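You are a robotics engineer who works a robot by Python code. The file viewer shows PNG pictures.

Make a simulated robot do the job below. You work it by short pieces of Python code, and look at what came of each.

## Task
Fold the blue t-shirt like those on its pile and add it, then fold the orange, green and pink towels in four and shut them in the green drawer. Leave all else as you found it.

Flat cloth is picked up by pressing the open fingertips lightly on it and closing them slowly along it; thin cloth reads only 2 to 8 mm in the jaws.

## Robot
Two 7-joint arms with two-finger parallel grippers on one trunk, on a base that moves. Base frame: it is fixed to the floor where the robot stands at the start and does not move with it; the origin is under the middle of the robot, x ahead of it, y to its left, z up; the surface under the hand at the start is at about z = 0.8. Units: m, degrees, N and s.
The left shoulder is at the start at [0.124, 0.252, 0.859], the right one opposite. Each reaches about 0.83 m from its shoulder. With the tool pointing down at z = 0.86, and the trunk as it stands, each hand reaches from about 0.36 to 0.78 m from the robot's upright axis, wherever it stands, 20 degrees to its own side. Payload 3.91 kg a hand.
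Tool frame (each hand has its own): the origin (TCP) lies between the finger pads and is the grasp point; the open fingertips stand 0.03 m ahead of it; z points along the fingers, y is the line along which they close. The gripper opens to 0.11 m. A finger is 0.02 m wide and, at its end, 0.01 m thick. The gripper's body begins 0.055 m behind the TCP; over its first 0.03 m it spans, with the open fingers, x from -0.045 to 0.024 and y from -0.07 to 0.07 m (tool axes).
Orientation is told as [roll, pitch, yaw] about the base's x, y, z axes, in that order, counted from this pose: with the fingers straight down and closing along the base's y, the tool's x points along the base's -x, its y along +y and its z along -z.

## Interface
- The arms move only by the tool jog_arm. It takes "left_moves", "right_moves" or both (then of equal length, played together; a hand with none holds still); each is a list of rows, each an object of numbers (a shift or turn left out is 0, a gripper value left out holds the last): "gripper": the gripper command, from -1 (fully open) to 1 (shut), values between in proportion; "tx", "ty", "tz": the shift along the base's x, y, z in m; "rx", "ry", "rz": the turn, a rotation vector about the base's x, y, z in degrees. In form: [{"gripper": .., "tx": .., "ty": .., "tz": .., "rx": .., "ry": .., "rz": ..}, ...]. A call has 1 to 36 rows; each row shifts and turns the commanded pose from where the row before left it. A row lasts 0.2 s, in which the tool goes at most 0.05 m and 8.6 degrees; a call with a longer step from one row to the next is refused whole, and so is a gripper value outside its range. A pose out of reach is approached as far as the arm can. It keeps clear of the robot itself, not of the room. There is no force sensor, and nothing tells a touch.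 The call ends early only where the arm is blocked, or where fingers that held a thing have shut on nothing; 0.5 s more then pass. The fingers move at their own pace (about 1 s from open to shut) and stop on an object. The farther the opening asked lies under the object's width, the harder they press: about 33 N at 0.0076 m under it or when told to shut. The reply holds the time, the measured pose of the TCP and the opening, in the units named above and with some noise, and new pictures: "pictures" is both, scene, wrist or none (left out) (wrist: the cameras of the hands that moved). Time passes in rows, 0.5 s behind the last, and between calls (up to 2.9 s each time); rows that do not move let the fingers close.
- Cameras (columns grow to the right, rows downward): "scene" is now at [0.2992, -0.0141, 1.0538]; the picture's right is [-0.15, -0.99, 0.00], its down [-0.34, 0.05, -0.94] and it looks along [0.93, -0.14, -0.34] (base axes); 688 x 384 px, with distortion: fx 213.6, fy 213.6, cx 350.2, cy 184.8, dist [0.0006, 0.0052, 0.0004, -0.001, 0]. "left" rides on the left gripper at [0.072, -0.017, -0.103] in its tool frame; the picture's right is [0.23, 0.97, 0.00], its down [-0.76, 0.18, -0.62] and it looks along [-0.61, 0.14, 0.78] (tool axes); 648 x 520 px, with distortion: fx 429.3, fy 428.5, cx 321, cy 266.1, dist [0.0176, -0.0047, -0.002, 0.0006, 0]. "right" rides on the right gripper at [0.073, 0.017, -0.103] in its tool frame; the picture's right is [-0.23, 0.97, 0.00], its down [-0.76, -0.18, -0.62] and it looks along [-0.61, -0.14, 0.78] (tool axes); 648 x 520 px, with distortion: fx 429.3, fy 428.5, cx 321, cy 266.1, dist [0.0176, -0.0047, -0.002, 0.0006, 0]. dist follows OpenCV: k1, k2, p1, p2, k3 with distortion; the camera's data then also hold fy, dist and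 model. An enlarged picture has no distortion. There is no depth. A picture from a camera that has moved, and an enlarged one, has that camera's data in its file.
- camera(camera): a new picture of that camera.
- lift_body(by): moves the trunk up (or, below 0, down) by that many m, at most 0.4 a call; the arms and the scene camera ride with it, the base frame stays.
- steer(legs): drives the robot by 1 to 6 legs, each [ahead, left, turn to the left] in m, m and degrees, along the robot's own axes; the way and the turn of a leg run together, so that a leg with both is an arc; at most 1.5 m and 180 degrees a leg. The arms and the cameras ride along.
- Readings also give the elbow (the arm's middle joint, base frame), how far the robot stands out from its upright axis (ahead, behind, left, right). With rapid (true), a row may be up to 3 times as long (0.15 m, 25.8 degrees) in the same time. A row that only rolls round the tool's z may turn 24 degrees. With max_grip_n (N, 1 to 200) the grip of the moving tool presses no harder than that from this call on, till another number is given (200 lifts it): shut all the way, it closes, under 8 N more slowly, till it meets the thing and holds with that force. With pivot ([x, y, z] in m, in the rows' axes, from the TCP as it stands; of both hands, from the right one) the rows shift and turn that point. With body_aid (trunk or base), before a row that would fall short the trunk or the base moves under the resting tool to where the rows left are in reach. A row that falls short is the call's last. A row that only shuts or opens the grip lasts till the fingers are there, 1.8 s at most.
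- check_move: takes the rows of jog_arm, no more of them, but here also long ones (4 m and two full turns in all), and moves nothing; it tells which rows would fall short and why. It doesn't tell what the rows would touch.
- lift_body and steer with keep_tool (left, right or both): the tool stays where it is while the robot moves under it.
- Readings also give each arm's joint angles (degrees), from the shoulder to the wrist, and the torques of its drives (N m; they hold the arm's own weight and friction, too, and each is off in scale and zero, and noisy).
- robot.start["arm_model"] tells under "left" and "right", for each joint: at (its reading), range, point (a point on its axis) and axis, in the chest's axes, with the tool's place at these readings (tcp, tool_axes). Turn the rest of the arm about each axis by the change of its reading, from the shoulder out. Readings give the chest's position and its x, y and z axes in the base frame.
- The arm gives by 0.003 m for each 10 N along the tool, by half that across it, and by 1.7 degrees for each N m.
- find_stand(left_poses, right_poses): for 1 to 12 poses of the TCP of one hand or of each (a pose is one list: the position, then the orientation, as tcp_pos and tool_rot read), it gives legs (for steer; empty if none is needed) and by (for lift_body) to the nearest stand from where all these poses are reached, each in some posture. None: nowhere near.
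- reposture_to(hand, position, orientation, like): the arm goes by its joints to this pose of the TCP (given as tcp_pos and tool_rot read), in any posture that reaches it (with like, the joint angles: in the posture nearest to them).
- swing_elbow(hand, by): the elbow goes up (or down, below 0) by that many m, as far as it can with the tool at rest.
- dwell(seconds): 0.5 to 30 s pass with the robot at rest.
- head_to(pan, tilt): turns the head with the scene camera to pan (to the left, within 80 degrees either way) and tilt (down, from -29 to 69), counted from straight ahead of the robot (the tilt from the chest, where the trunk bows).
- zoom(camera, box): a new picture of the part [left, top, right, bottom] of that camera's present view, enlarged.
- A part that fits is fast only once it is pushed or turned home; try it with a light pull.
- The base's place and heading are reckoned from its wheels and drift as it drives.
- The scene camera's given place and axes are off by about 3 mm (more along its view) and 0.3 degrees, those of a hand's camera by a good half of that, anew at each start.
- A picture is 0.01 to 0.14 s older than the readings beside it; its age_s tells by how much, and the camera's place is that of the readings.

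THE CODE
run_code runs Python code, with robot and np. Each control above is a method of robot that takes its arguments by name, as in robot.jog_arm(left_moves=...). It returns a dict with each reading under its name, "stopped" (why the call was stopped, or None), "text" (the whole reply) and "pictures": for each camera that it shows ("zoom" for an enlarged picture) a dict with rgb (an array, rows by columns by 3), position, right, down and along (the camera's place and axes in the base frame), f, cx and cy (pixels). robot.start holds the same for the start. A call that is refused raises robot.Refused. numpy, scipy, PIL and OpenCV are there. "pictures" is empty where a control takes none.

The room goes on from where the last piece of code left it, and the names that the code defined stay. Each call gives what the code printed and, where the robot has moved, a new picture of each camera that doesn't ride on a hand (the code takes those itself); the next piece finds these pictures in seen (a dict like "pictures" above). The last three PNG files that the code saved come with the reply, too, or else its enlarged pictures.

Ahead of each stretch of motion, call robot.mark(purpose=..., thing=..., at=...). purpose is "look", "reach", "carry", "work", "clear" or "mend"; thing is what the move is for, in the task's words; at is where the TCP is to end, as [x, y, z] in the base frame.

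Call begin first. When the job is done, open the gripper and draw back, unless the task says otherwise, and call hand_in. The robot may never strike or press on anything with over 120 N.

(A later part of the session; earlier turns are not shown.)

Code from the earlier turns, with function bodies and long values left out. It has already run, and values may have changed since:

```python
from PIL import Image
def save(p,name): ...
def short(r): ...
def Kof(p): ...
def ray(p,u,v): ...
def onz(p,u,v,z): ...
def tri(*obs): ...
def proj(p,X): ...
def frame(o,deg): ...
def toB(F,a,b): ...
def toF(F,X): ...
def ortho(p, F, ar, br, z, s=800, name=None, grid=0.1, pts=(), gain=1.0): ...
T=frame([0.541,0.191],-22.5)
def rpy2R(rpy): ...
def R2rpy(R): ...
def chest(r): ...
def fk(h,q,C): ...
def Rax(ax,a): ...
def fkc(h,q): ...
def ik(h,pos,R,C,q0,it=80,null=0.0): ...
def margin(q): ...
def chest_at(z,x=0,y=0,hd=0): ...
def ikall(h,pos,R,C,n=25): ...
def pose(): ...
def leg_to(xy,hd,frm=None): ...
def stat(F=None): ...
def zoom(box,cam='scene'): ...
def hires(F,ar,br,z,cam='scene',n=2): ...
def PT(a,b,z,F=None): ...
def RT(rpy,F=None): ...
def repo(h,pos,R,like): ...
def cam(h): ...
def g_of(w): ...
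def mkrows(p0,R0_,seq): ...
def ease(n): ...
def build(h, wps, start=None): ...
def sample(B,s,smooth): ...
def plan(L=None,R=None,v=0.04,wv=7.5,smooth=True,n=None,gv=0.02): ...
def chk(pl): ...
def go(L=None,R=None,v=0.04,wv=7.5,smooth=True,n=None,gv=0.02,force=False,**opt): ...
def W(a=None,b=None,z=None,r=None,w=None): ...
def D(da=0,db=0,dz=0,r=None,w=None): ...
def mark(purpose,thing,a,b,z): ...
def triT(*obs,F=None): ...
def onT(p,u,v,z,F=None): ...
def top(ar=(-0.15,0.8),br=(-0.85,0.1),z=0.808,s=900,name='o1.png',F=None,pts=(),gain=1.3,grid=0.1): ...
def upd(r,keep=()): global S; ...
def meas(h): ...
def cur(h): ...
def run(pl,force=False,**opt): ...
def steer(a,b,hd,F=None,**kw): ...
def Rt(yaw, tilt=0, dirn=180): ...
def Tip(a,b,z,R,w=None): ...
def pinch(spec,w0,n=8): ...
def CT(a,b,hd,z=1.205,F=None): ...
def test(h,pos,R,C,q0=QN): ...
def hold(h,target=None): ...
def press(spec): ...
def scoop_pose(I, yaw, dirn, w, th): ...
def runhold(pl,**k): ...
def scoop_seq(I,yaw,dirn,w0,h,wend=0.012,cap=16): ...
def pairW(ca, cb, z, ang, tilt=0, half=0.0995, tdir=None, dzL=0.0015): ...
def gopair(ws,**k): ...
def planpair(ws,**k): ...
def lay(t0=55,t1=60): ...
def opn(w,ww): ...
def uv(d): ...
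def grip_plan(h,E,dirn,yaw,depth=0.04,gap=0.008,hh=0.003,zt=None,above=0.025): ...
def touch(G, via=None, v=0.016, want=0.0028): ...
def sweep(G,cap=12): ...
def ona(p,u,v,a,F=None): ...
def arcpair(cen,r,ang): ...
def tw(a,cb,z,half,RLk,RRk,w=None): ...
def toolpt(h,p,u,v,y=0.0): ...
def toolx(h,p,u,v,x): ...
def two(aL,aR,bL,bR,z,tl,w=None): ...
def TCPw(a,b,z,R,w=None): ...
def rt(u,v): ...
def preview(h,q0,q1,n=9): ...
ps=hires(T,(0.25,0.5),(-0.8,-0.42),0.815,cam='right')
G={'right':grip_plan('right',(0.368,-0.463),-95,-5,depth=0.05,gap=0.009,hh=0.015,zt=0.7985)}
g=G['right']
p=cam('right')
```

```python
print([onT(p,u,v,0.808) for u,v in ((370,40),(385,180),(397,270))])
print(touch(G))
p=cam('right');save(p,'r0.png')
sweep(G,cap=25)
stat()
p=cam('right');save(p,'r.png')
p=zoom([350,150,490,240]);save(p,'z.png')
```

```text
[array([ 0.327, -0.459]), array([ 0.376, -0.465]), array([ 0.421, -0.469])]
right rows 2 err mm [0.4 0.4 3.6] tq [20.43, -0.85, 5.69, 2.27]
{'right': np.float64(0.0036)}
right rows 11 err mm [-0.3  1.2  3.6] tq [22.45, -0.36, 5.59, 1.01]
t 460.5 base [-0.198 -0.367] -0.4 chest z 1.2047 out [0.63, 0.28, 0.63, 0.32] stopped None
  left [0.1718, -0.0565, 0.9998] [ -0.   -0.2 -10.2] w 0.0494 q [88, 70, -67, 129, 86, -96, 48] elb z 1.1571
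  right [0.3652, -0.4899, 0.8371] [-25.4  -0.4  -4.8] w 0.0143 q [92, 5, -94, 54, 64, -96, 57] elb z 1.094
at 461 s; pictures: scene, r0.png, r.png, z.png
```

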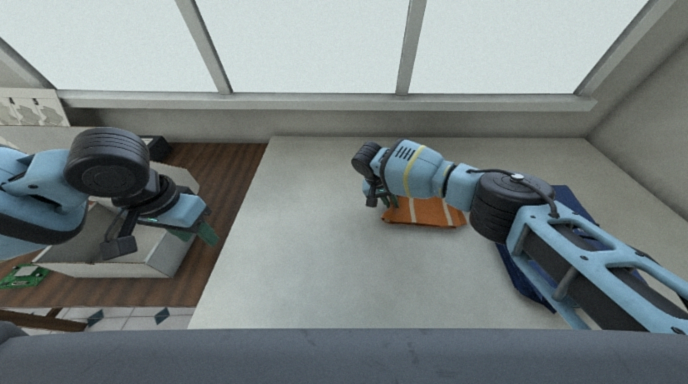

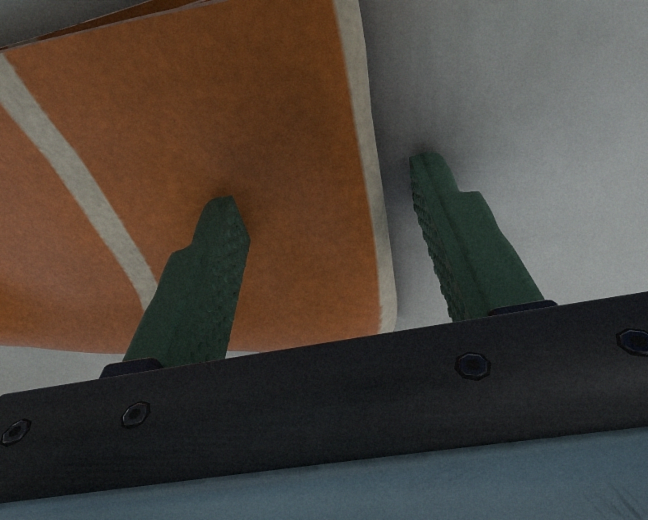

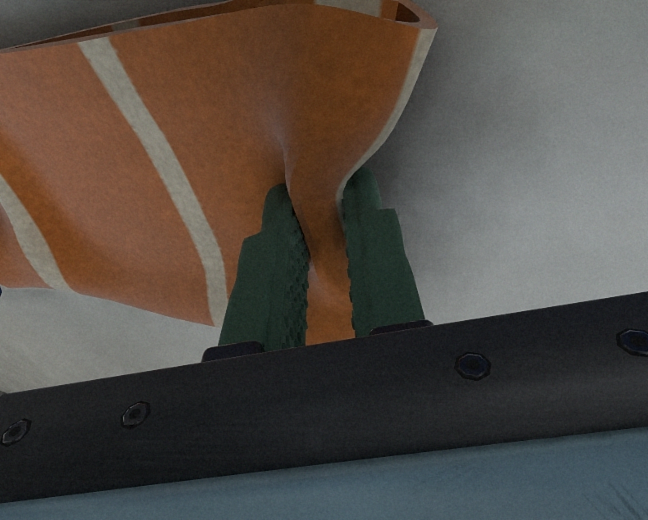

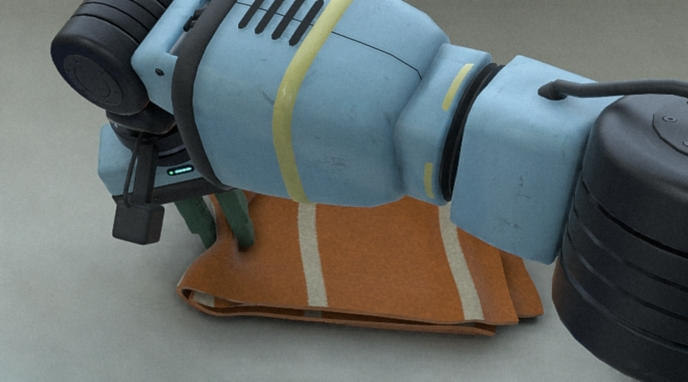

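```python
mark('carry','orange towel',-0.125,-1.0,0.73)
pl=plan(R=[Tip(0.362,-0.52,0.86,Rt(-5,23,-95)),Tip(0.352,-0.555,0.96,Rt(-5,18,-95)),Tip(0.32,-0.58,1.06,Rt(3,14,-87)),Tip(0.22,-0.61,1.115,Rt(22,12,-68))],v=0.03)
print(chk(pl))
run(pl);stat()
p=zoom([360,110,560,260]);save(p,'z.png')
p=cam('right');save(p,'r.png')
```

```text
every row is in reach
right rows 15 err mm [-0.8  0.7  0.3] tq [18.4, -2.47, 9.42, -2.52]
t 463.9 base [-0.198 -0.367] -0.4 chest z 1.204 out [0.46, 0.28, 0.63, 0.54] stopped None
  left [0.1723, -0.0565, 0.9998] [ -0.   -0.2 -10.2] w 0.0494 q [88, 70, -66, 129, 86, -97, 48] elb z 1.156
  right [0.2169, -0.6035, 1.1446] [-12.3  -0.4  21.8] w 0.0127 q [133, 47, -92, 118, 102, -104, 48] elb z 1.2922
at 464 s; pictures: scene, z.png, r.png
```

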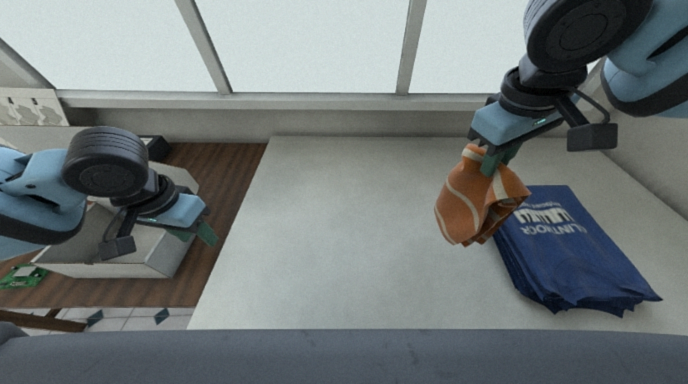

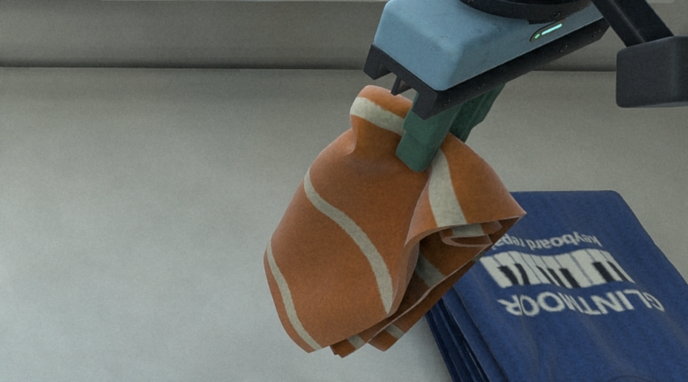

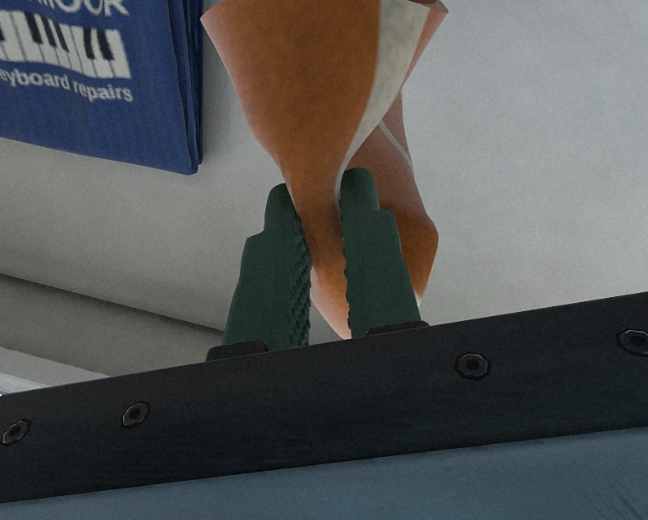

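```python
r=steer(-0.35,-0.585,-25);stat()
p=cam('scene');save(p,'s.png')
p=zoom([360,110,600,330]);save(p,'z.png')
p=cam('right');save(p,'r.png')
```

```text
t 470.6 base [-0.348 -0.579] -25.6 chest z 1.2038 out [0.46, 0.28, 0.63, 0.54] stopped None
  left [0.1191, -0.4585, 1.0001] [ -0.   -0.2 -35.4] w 0.0494 q [88, 70, -66, 129, 86, -97, 48] elb z 1.1561
  right [-0.0728, -0.9725, 1.1443] [-12.1  -0.2  -3.3] w 0.0123 q [133, 47, -92, 117, 102, -104, 47] elb z 1.291
at 471 s; pictures: scene, s.png, z.png, r.png
```

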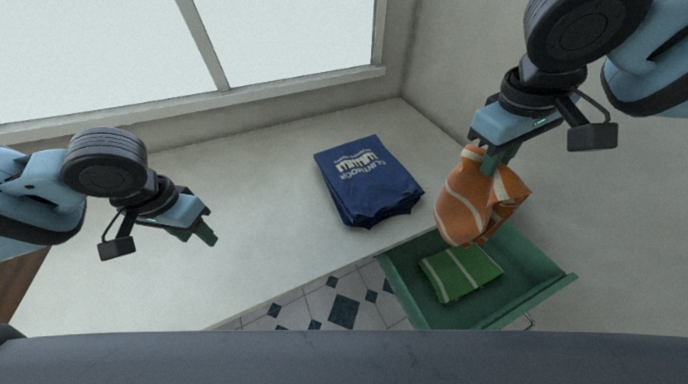

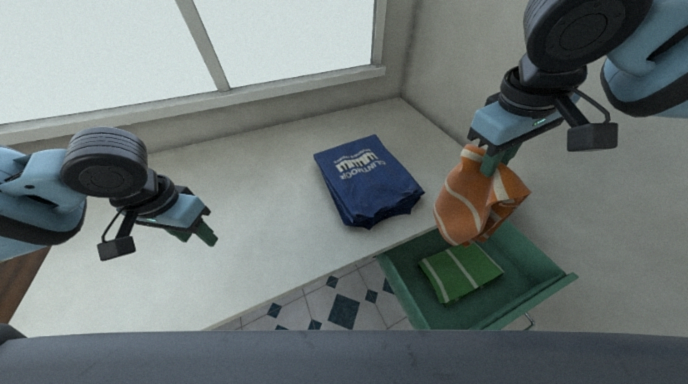

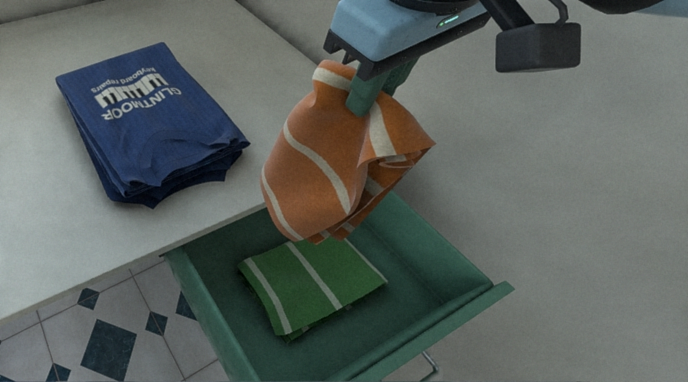

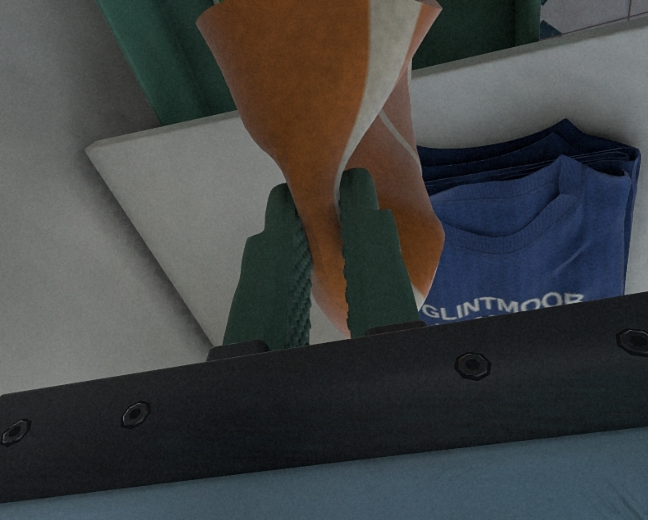

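```python
ps=top((-0.32,0.1),(-1.36,-0.8),0.667,1500,'o.png',grid=0.05,gain=1.6)
p=zoom([420,130,540,260]);save(p,'z.png')
p=cam('left');save(p,'l.png')
```

```text
at 476 s; pictures: o.png, z.png, l.png
```

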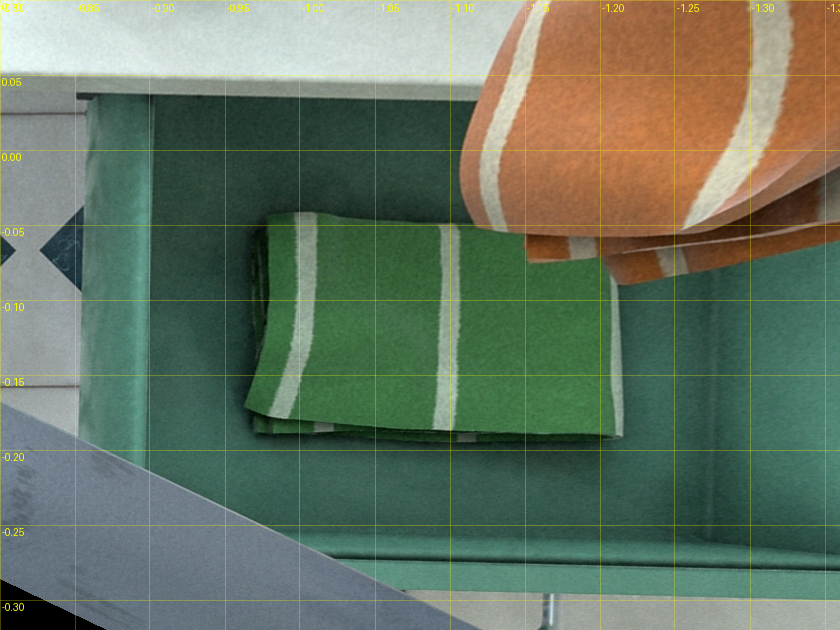

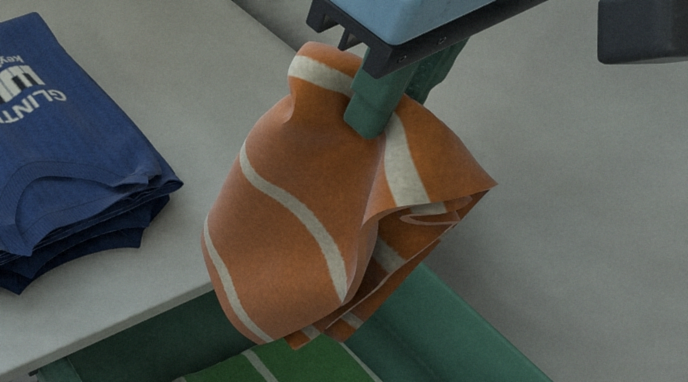

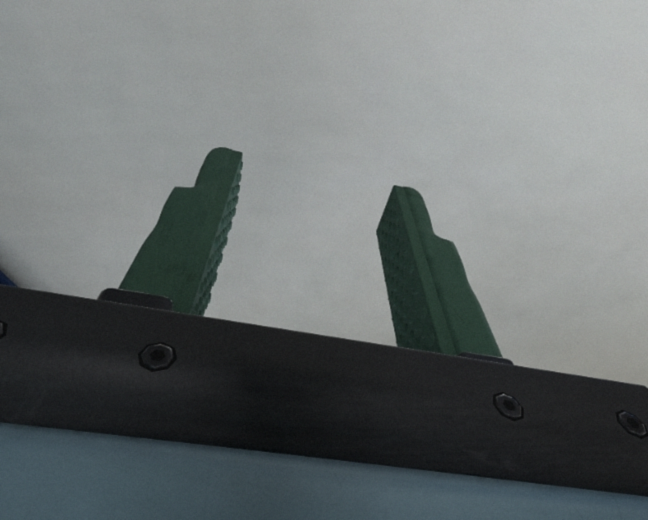

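```python
print([ona(p2,u,v,a) for p2 in [zoom([420,130,540,260])] for u,v,a in ((300,348,-0.12),(262,343,-0.08),(355,328,-0.12),(497,184,-0.14),(205,235,-0.02))])
pl=plan(R=[Tip(-0.112,-1.07,1.04,Rt(0,13,-90)),Tip(-0.12,-1.17,0.95,Rt(0,14,-90)),Tip(-0.12,-1.20,0.895,Rt(0,14,-90))],v=0.03)
print(chk(pl))
pl2=plan(R=[Tip(-0.112,-1.07,1.04,Rt(0,13,-90)),Tip(-0.12,-1.17,0.95,Rt(0,14,-90)),Tip(-0.12,-1.20,0.895,Rt(0,14,-90)),Tip(-0.12,-1.17,0.83,Rt(0,18,-90)),Tip(-0.12,-1.10,0.76,Rt(0,26,-90)),Tip(-0.12,-1.02,0.70,Rt(0,34,-90))],v=0.03)
print(chk(pl2))
```

```text
[array([-0.12 , -0.982,  0.914]), array([-0.08 , -1.032,  0.804]), array([-0.12 , -1.065,  0.878]), array([-0.14 , -0.968,  1.141]), array([-0.02 , -0.959,  0.951])]
every row is in reach
every row is in reach
at 476 s; pictures: scene, 894_zoom.png
```

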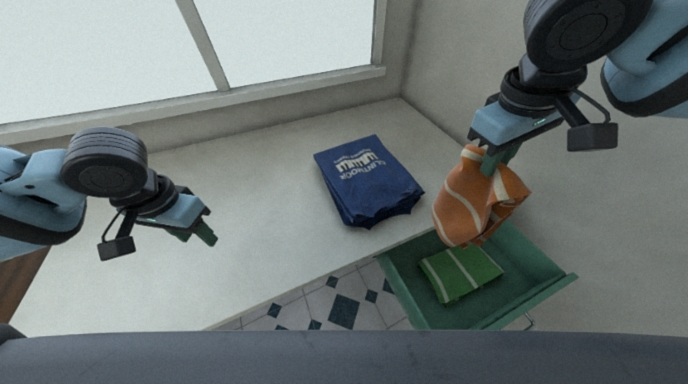

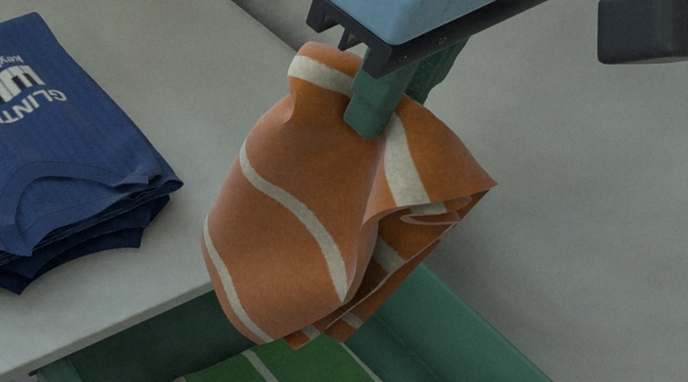

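```python
run(pl);stat()
p=cam('scene');uvp=proj(p,PT(-0.12,-1.15,0.75)[None])[0];print(uvp)
p=zoom([uvp[0]-80,uvp[1]-50,uvp[0]+80,uvp[1]+45]);save(p,'z.png');pz=p
p=cam('right');save(p,'r.png')
```

```text
right rows 12 err mm [-0.2  0.6 -0.5] tq [17.33, 0.01, 10.13, 0.91]
t 478.5 base [-0.348 -0.579] -25.6 chest z 1.2049 out [0.51, 0.28, 0.63, 0.62] stopped None
  left [0.1193, -0.4584, 1.0001] [ -0.   -0.2 -35.4] w 0.0494 q [88, 70, -67, 129, 86, -96, 48] elb z 1.1571
  right [-0.1202, -1.1922, 0.9236] [-13.8  -0.1  -0.1] w 0.0123 q [109, 70, -105, 103, 72, -78, 12] elb z 1.189
[484.133 250.099]
at 479 s; pictures: scene, z.png, r.png
```

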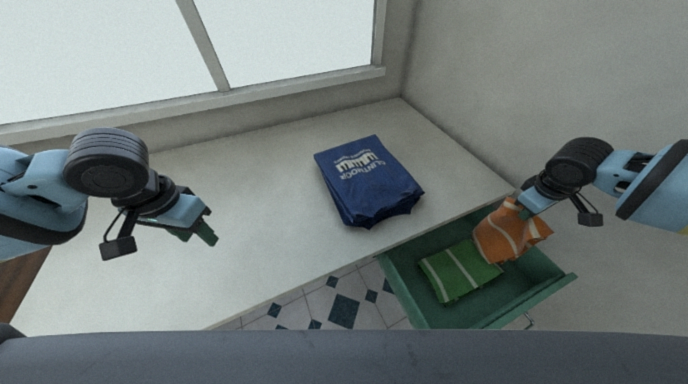

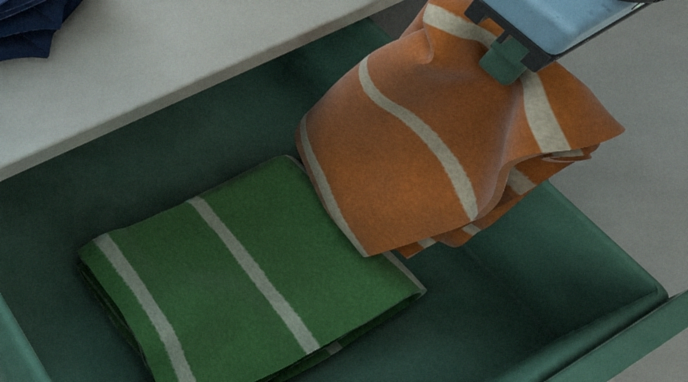

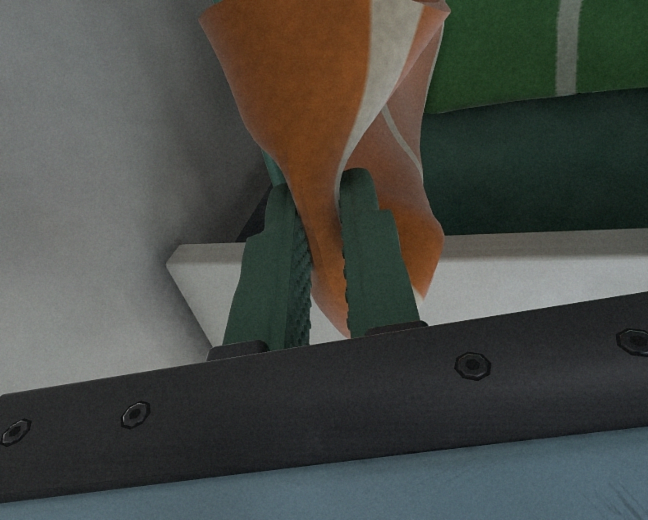

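```python
pprev=seen.get('zoom') if 'zoom' in seen else None
# recreate the previous zoom geometry (same head pose)
p_old=zoom([420,130,540,260])
def tri2(po,uo,vo,pn,un,vn,shift):
    o1,d1=ray(po,uo,vo);o2,d2=ray(pn,un,vn);o1=o1+shift
    A=np.c_[d1,-d2];t=np.linalg.lstsq(A,o2-o1,rcond=None)[0];X1=o1+t[0]*d1;X2=o2+t[1]*d2
    X=(X1+X2)/2;return np.r_[toF(T,X),X[2]].round(3),round(np.linalg.norm(X1-X2),4)
sh=PT(-0.1202,-1.1992,0.8945)-PT(-0.0732,-0.9788,1.115)
for a,b in (((268,345),(365,257)),((297,348),(407,257)),((350,330),(455,246)),((497,184),(624,130)),((206,216),(303,118)),((345,302),(474,220))):
    print(tri2(p_old,*a,pz,*b,sh))
```

```text
(array([-0.148, -1.207,  0.651]), np.float64(0.0067))
(array([-0.168, -1.197,  0.7  ]), np.float64(0.0001))
(array([-0.178, -1.231,  0.713]), np.float64(0.0056))
(array([-0.18 , -1.23 ,  0.893]), np.float64(0.0033))
(array([-0.044, -1.208,  0.713]), np.float64(0.0007))
(array([-0.176, -1.178,  0.8  ]), np.float64(0.0034))
at 479 s; pictures: 904_zoom.png
```

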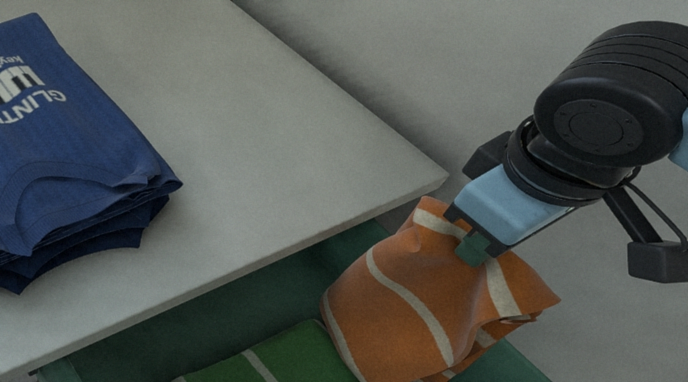

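```python
pl=plan(R=[Tip(-0.123,-1.197,0.865,Rt(0,15,-90)),Tip(-0.124,-1.155,0.828,Rt(0,19,-90)),Tip(-0.124,-1.10,0.778,Rt(0,25,-90)),Tip(-0.124,-1.058,0.735,Rt(0,31,-90)),Tip(-0.124,-1.028,0.706,Rt(0,35,-90))],v=0.02)
run(pl);stat()
p=cam('scene');uvp=proj(p,PT(-0.12,-1.09,0.69)[None])[0];print(uvp)
p=zoom([uvp[0]-80,uvp[1]-50,uvp[0]+80,uvp[1]+45]);save(p,'z.png');pz=p
p=cam('right');save(p,'r.png')
ps=top((-0.32,0.1),(-1.36,-0.8),0.68,1500,'o.png',grid=0.05,gain=1.6)
```

```text
right rows 15 err mm [ 0.5 -0.2  0.5] tq [16.89, 0.84, 6.25, 3.16]
t 483.0 base [-0.348 -0.579] -25.6 chest z 1.2034 out [0.42, 0.28, 0.63, 0.51] stopped None
  left [0.1193, -0.4584, 1.0] [ -0.   -0.2 -35.4] w 0.0494 q [88, 70, -66, 129, 86, -97, 48] elb z 1.1551
  right [-0.1235, -1.011, 0.7311] [-35.3   0.1   0.2] w 0.012 q [86, 38, -119, 106, 36, -88, 64] elb z 1.0681
[462.353 266.13 ]
at 485 s; pictures: scene, z.png, r.png, o.png
```

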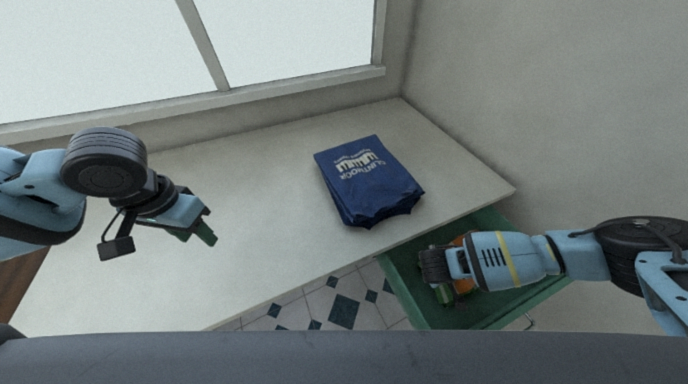

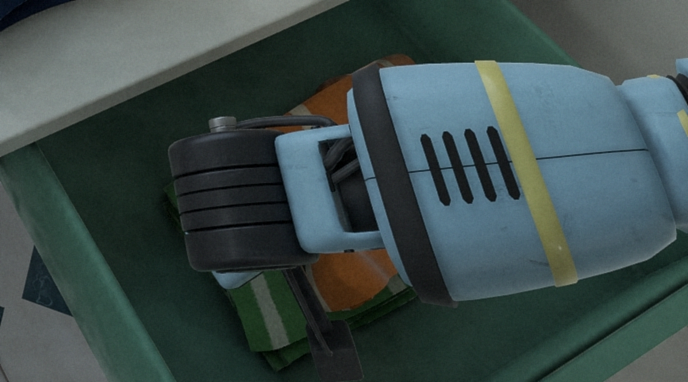

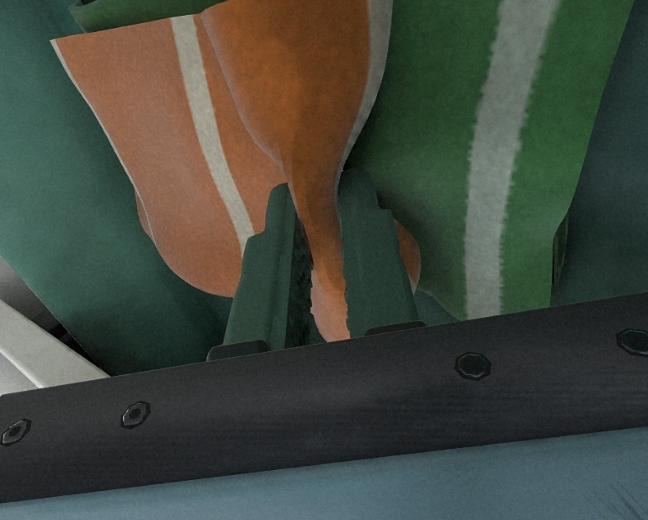

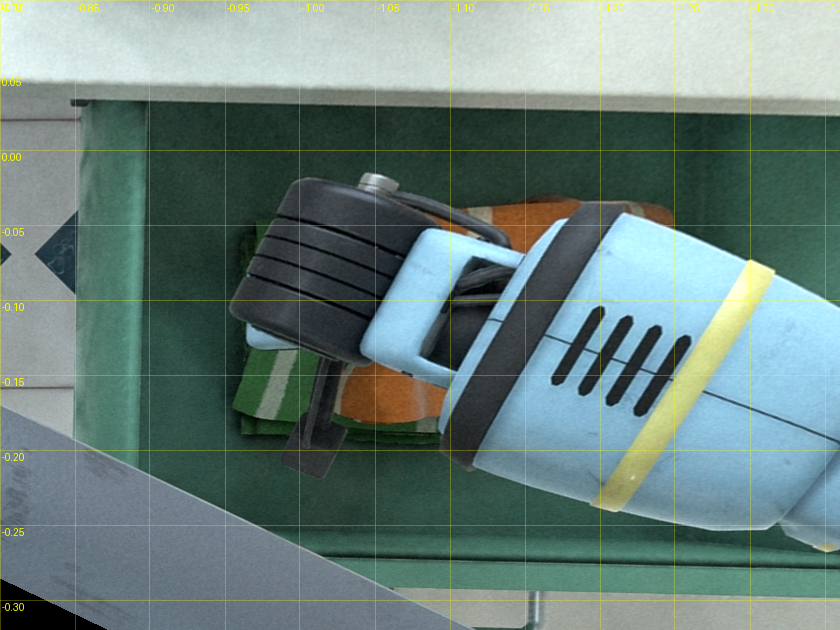

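```python
p=cam('right')
for u,v,z in ((51,40,0.685),(140,230,0.68),(175,285,0.675),(68,8,0.665),(183,17,0.685),(248,250,0.685),(632,5,0.667),(552,300,0.667),(520,20,0.667),(485,310,0.667)): print((u,v),onT(p,u,v,z))
ortho(p,T,(-0.25,0.05),(-1.3,-0.9),0.68,s=2000,name='o.png',grid=0.05,gain=1.2)
```

```text
(51, 40) [-0.18  -1.209]
(140, 230) [-0.044 -1.249]
(175, 285) [ 0.022 -1.257]
(68, 8) [-0.19  -1.214]
(183, 17) [-0.18  -1.095]
(248, 250) [-0.061 -1.115]
(632, 5) [-0.164 -0.952]
(552, 300) [-0.062 -0.959]
(520, 20) [-0.163 -0.977]
(485, 310) [-0.046 -0.985]
at 486 s; pictures: o.png
```

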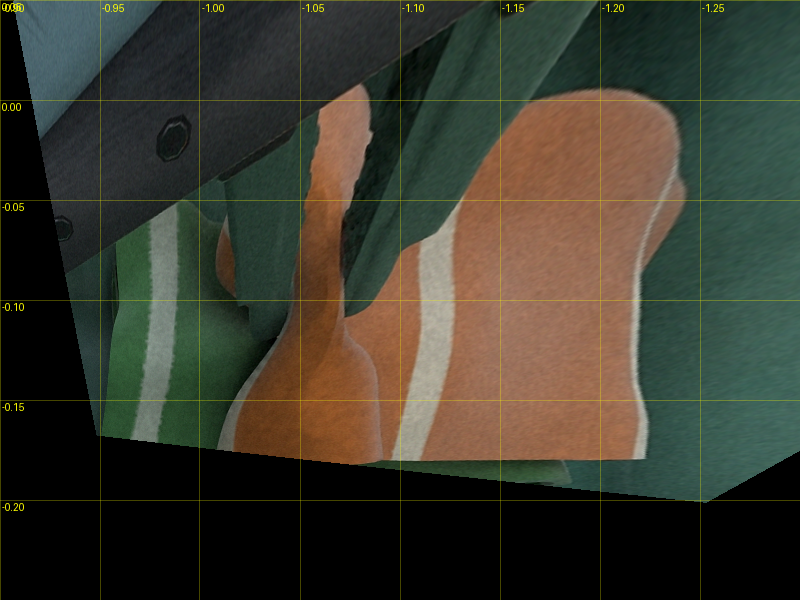

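```python
go(R=[Tip(-0.125,-1.002,0.700,Rt(0,36,-90))],v=0.012)
p=cam('right');save(p,'r.png')
ortho(p,T,(-0.25,0.05),(-1.3,-0.9),0.68,s=2000,name='o.png',grid=0.05,gain=1.2)
p=zoom([420,215,540,290]);save(p,'z.png')
```

```text
right rows 4 err mm [ 0.  -0.3  0.3] tq [16.33, 0.37, 6.46, 4.26]
at 487 s; pictures: scene, r.png, o.png, z.png
```

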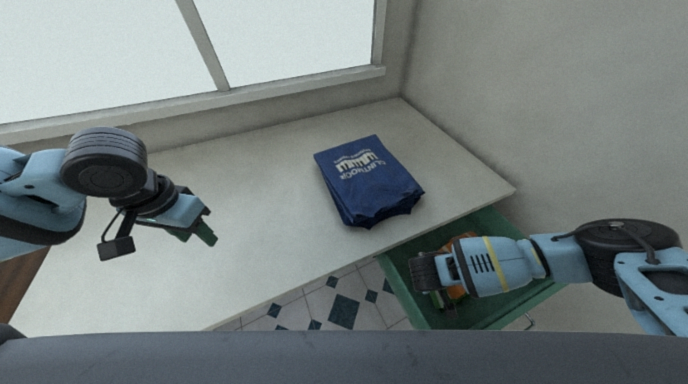

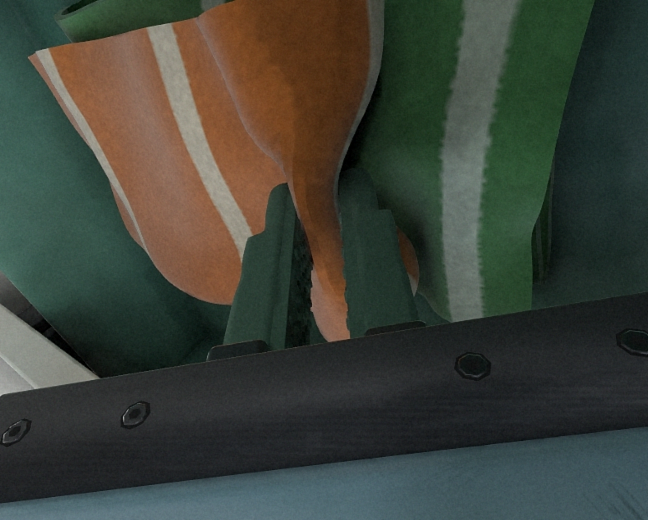

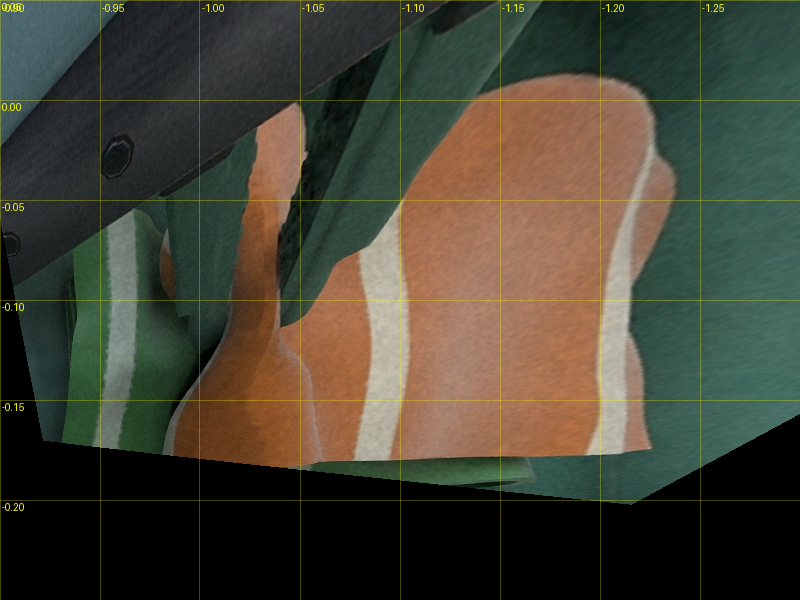

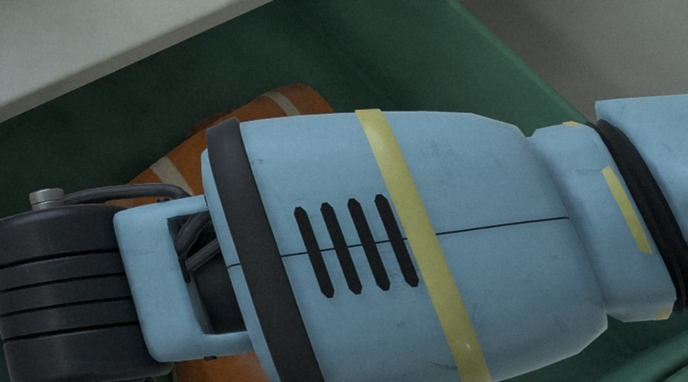

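```python
mark('clear','orange towel',-0.12,-0.93,0.95)
go(R=[Tip(-0.125,-1.001,0.702,Rt(0,36,-90),0.028)],n=2)
go(R=[Tip(-0.125,-0.983,0.713,Rt(0,31,-90),0.034),Tip(-0.125,-0.962,0.742,Rt(0,23,-90),0.04),Tip(-0.125,-0.955,0.80,Rt(0,14,-90),0.045),Tip(-0.11,-0.97,0.93,Rt(0,4,-90),0.05)],v=0.028)
stat()
p=cam('right');save(p,'r.png')
ortho(p,T,(-0.25,0.05),(-1.3,-0.9),0.68,s=2000,name='o.png',grid=0.05,gain=1.2)
p=zoom([400,215,540,320]);save(p,'z.png')
```

```text
right rows 2 err mm [-0.7 -0.1 -0.2] tq [17.83, 0.3, 6.66, 3.82]
right rows 10 err mm [-0.1  0.  -0.2] tq [16.7, -0.19, 8.78, 0.9]
t 490.6 base [-0.348 -0.579] -25.6 chest z 1.2033 out [0.43, 0.28, 0.63, 0.58] stopped None
  left [0.1193, -0.4583, 0.9998] [ -0.   -0.2 -35.4] w 0.0494 q [88, 70, -66, 129, 86, -97, 48] elb z 1.1549
  right [-0.1101, -0.9679, 0.9597] [-3.9  0.   0.3] w 0.0481 q [107, 57, -96, 128, 81, -87, 46] elb z 1.182
at 491 s; pictures: scene, r.png, o.png, z.png
```

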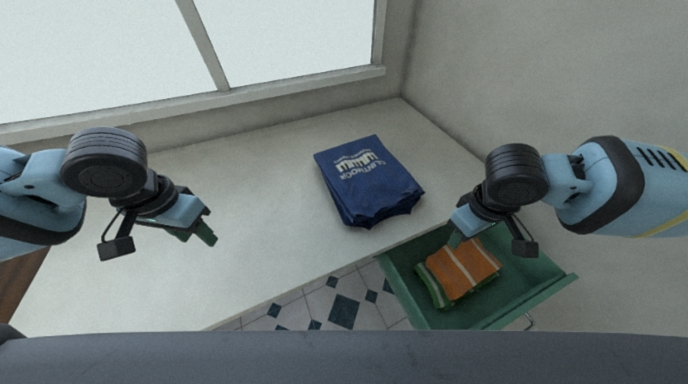

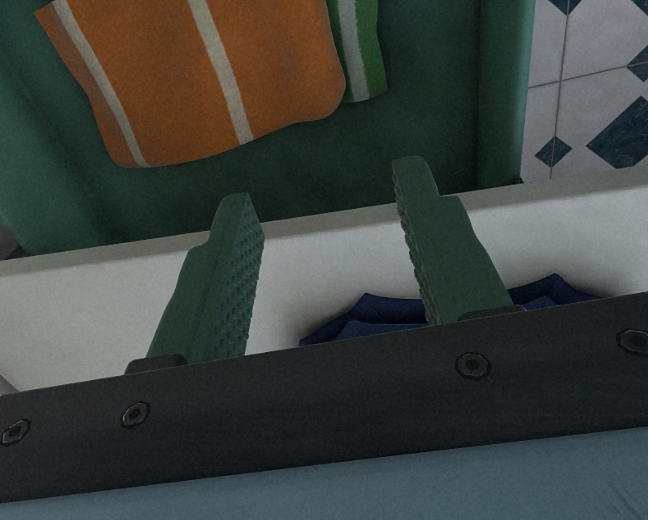

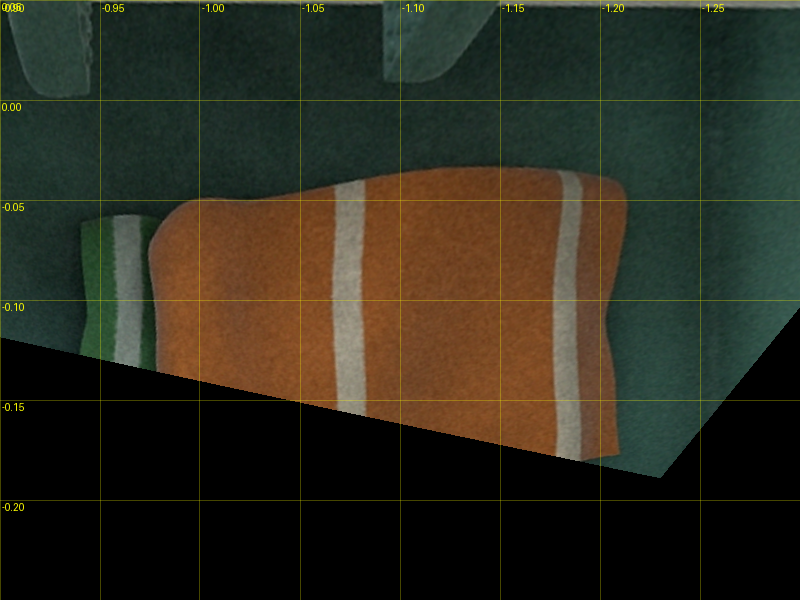

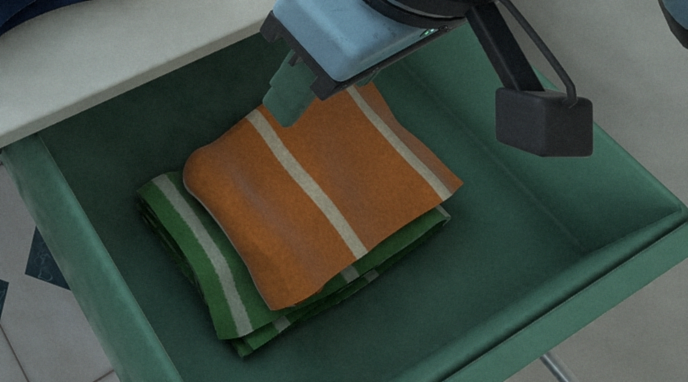

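```python
p=zoom([425,235,510,315]);save(p,'z.png')
p=zoom([435,262,505,305]);
I=Image.fromarray(np.clip(np.asarray(p['rgb']).astype(float)*1.8,0,255).astype(np.uint8));I.save('z2.png')
p=zoom([20,0,400,190],'right');I=Image.fromarray(np.clip(np.asarray(p['rgb']).astype(float)*1.5,0,255).astype(np.uint8));I.save('z3.png')
```

```text
at 491 s; pictures: z.png, z2.png, z3.png
```

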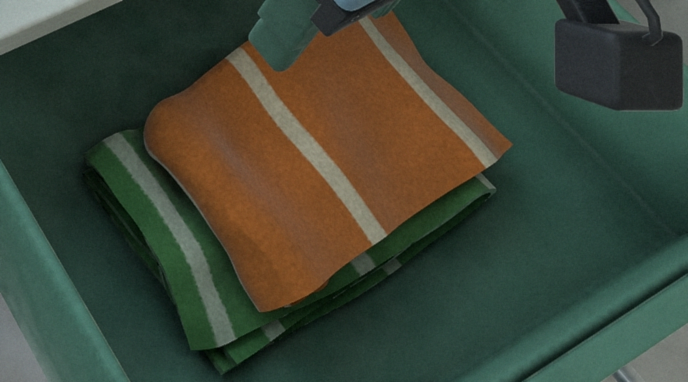

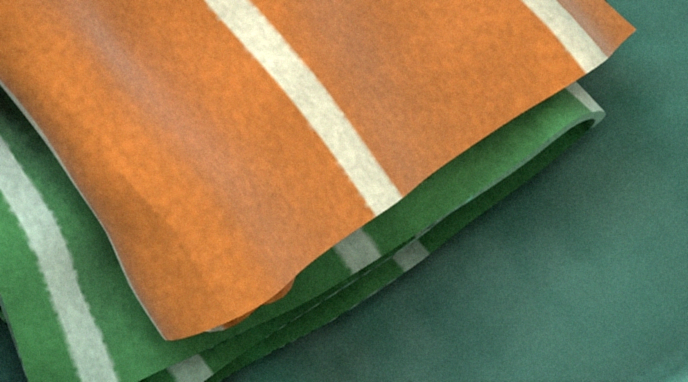

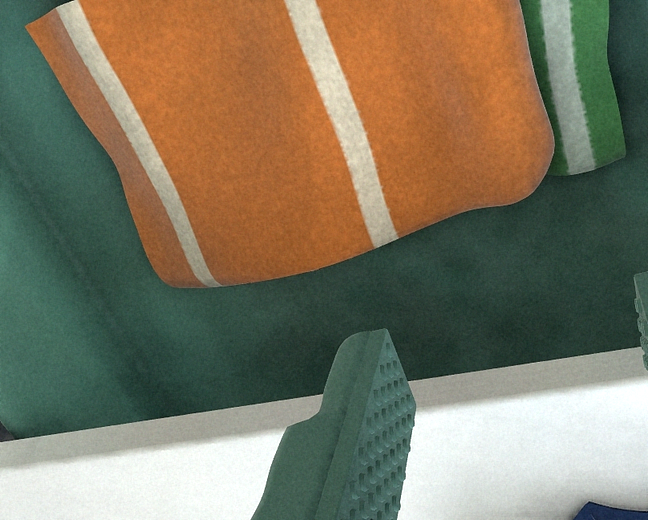

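```python
ps_=zoom([425,235,510,315]);pr=zoom([20,0,400,190],'right')
for nm,a,b in (('near free corner',(512,145),(27,22)),('near stripe end',(490,165),(66,3)),('mid stripe far end',(233,52),(386,243)),('green far corner',(84,153),(625,156)),('green stripe far end',(112,137),(580,172)),('orange far fold corner',(148,115),(545,180))):
    print(nm,triT((ps_,*a),(pr,*b)))
```

```text
near free corner ([-0.1778, -1.1506, 0.7616], [0.0011, 0.0011])
near stripe end ([-0.1798, -1.1472, 0.7377], [0.0012, 0.0012])
mid stripe far end ([-0.053, -1.0617, 0.7241], [0.0041, 0.0041])
green far corner ([-0.0604, -0.9419, 0.6951], [0.0049, 0.0049])
green stripe far end ([-0.0594, -0.964, 0.6984], [0.0039, 0.0039])
orange far fold corner ([-0.0666, -0.979, 0.7285], [0.0062, 0.0062])
at 491 s; pictures: 932_zoom.png, 933_zoom.png
```

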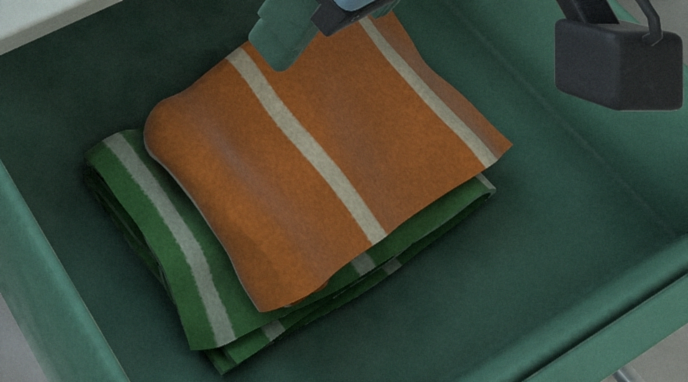

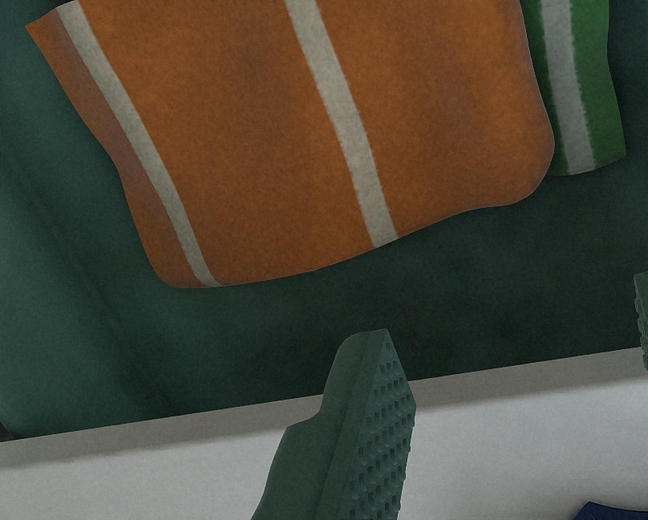

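```python
mark('look','orange towel',-0.265,-1.10,0.86)
pl=plan(R=[W(-0.20,-1.04,0.92,Rt(0,7,0)),W(-0.262,-1.11,0.86,Rt(0,15,0))],v=0.035)
print(chk(pl));run(pl);stat()
p=cam('right');I=Image.fromarray(np.clip(np.asarray(p['rgb']).astype(float)*1.5,0,255).astype(np.uint8));I.save('r.png');p2=p
```

```text
every row is in reach
right rows 8 err mm [-0.1 -0.1  0.1] tq [5.41, 2.75, 7.46, 2.71]
t 492.6 base [-0.348 -0.579] -25.6 chest z 1.2034 out [0.42, 0.28, 0.63, 0.65] stopped None
  left [0.1193, -0.4583, 1.0] [ -0.   -0.2 -35.4] w 0.0494 q [88, 70, -66, 129, 86, -97, 48] elb z 1.1549
  right [-0.2621, -1.1101, 0.8601] [  0.1 -14.8  -0.4] w 0.0481 q [89, 98, -103, 128, 67, -47, 11] elb z 1.197
at 493 s; pictures: scene, r.png
```

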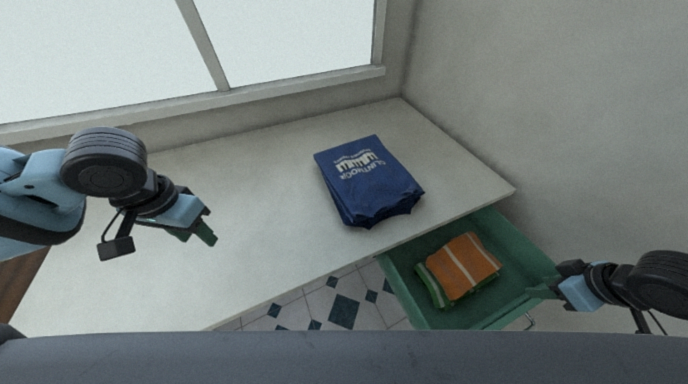

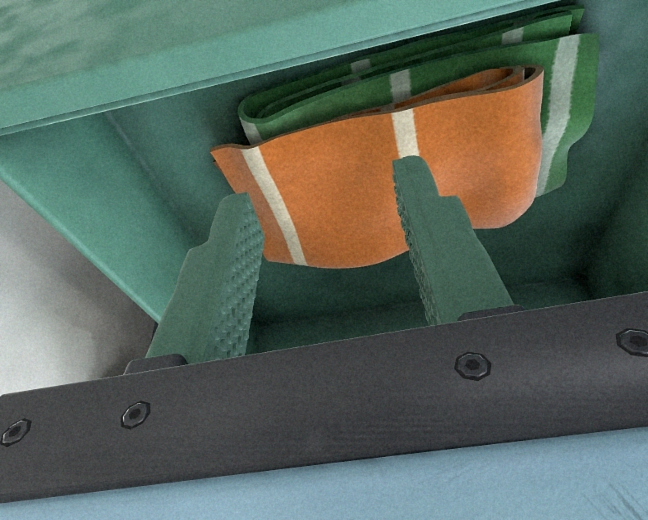

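```python
def bright(p,name,g=1.6,rot=False):
    I=Image.fromarray(np.clip(np.asarray(p['rgb']).astype(float)*g,0,255).astype(np.uint8))
    (I.rotate(180) if rot else I).save(name)
pz1=zoom([195,20,435,212],'right');bright(pz1,'z1.png',1.7,True)
pz2=zoom([380,0,620,192],'right');bright(pz2,'z2.png',1.7,True)
ps_=zoom([410,222,520,318]);bright(ps_,'z3.png',1.5)
for nm,a,b in (('near free corner',(27,22),(211,152)),('near stripe end',(66,3),(250,148)),('mid stripe far end',(386,243),(412,255)),('stripe far end',(208,286),(301,264)),('green far corner',(625,156),(566,183))):
    print(nm,triT((pr,*a),(p2,*b)))
```

```text
near free corner ([-0.1784, -1.2021, 0.6844], [0.0017, 0.0017])
near stripe end ([-0.1816, -1.1712, 0.6955], [0.0025, 0.0025])
mid stripe far end ([-0.0511, -1.0662, 0.7113], [0.0023, 0.0023])
stripe far end ([-0.0441, -1.1721, 0.697], [0.0032, 0.0032])
green far corner ([-0.0643, -0.9367, 0.6811], [0.0051, 0.0051])
at 493 s; pictures: z1.png, z2.png, z3.png
```

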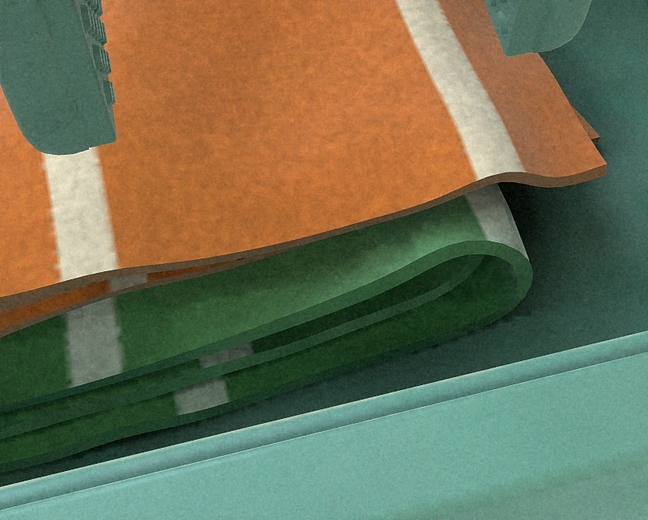

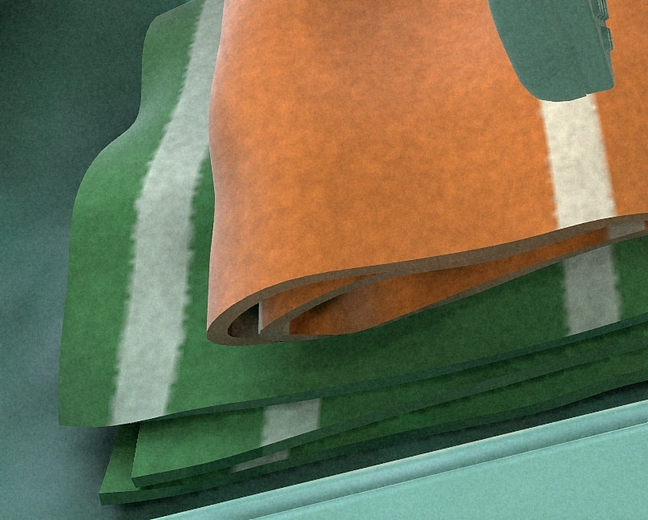

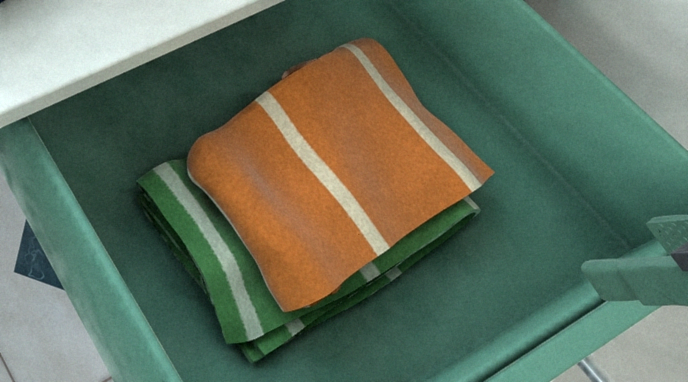

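```python
pz1=zoom([200,120,320,280],'right');bright(pz1,'z1.png',1.8,True)
pz2=zoom([300,80,440,150],'right');bright(pz2,'z2.png',1.8,True)
ps2=zoom([448,226,505,272]);bright(ps2,'z3.png',1.8)
print(onT(p2,216,166,0.672),onT(p2,211,152,0.684))
```

```text
[-0.158 -1.208] [-0.179 -1.201]
at 493 s; pictures: z1.png, z2.png, z3.png
```

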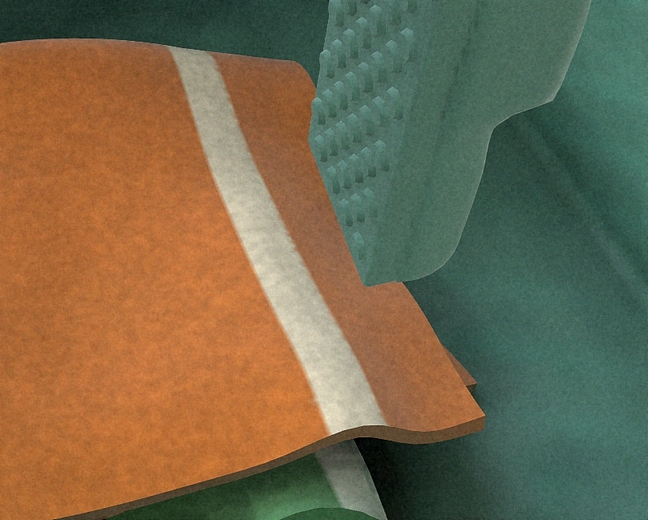

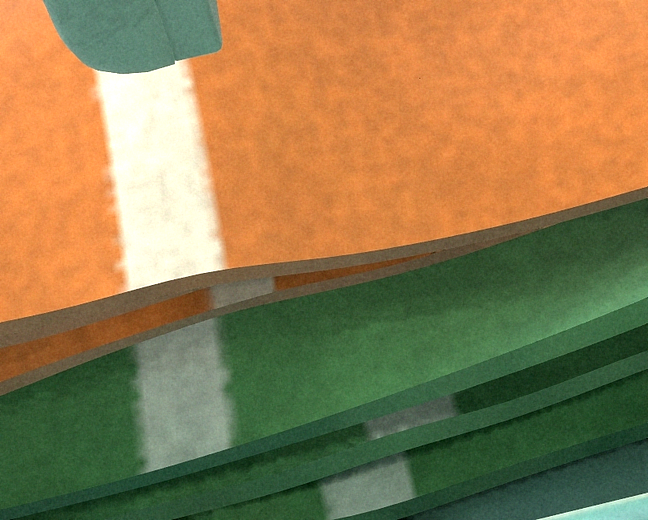

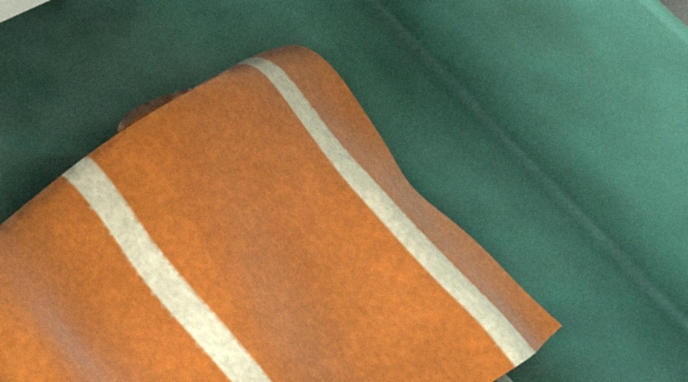

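```python
for z in (0.66,0.68): print(z,[onT(ps2,u,v,z) for u,v in ((118,130),(135,113),(190,92))])
print('top',[onT(ps2,u,v,0.70) for u,v in ((76,165),(255,60),(310,48),(560,325),(520,355))])
ps3=zoom([450,230,474,246]);bright(ps3,'z3.png',2.2)
pz=zoom([250,215,420,300],'right');bright(pz,'z1.png',2.2,True)
pz=zoom([440,40,600,240],'right');bright(pz,'z2.png',1.8,True)
```

```text
0.66 [array([-0.029, -1.133]), array([-0.026, -1.146]), array([-0.029, -1.175])]
0.68 [array([-0.034, -1.12 ]), array([-0.031, -1.132]), array([-0.034, -1.16 ])]
top [array([-0.044, -1.08 ]), array([-0.039, -1.181]), array([-0.045, -1.207]), array([-0.174, -1.201]), array([-0.175, -1.177])]
at 493 s; pictures: z3.png, z1.png, z2.png
```

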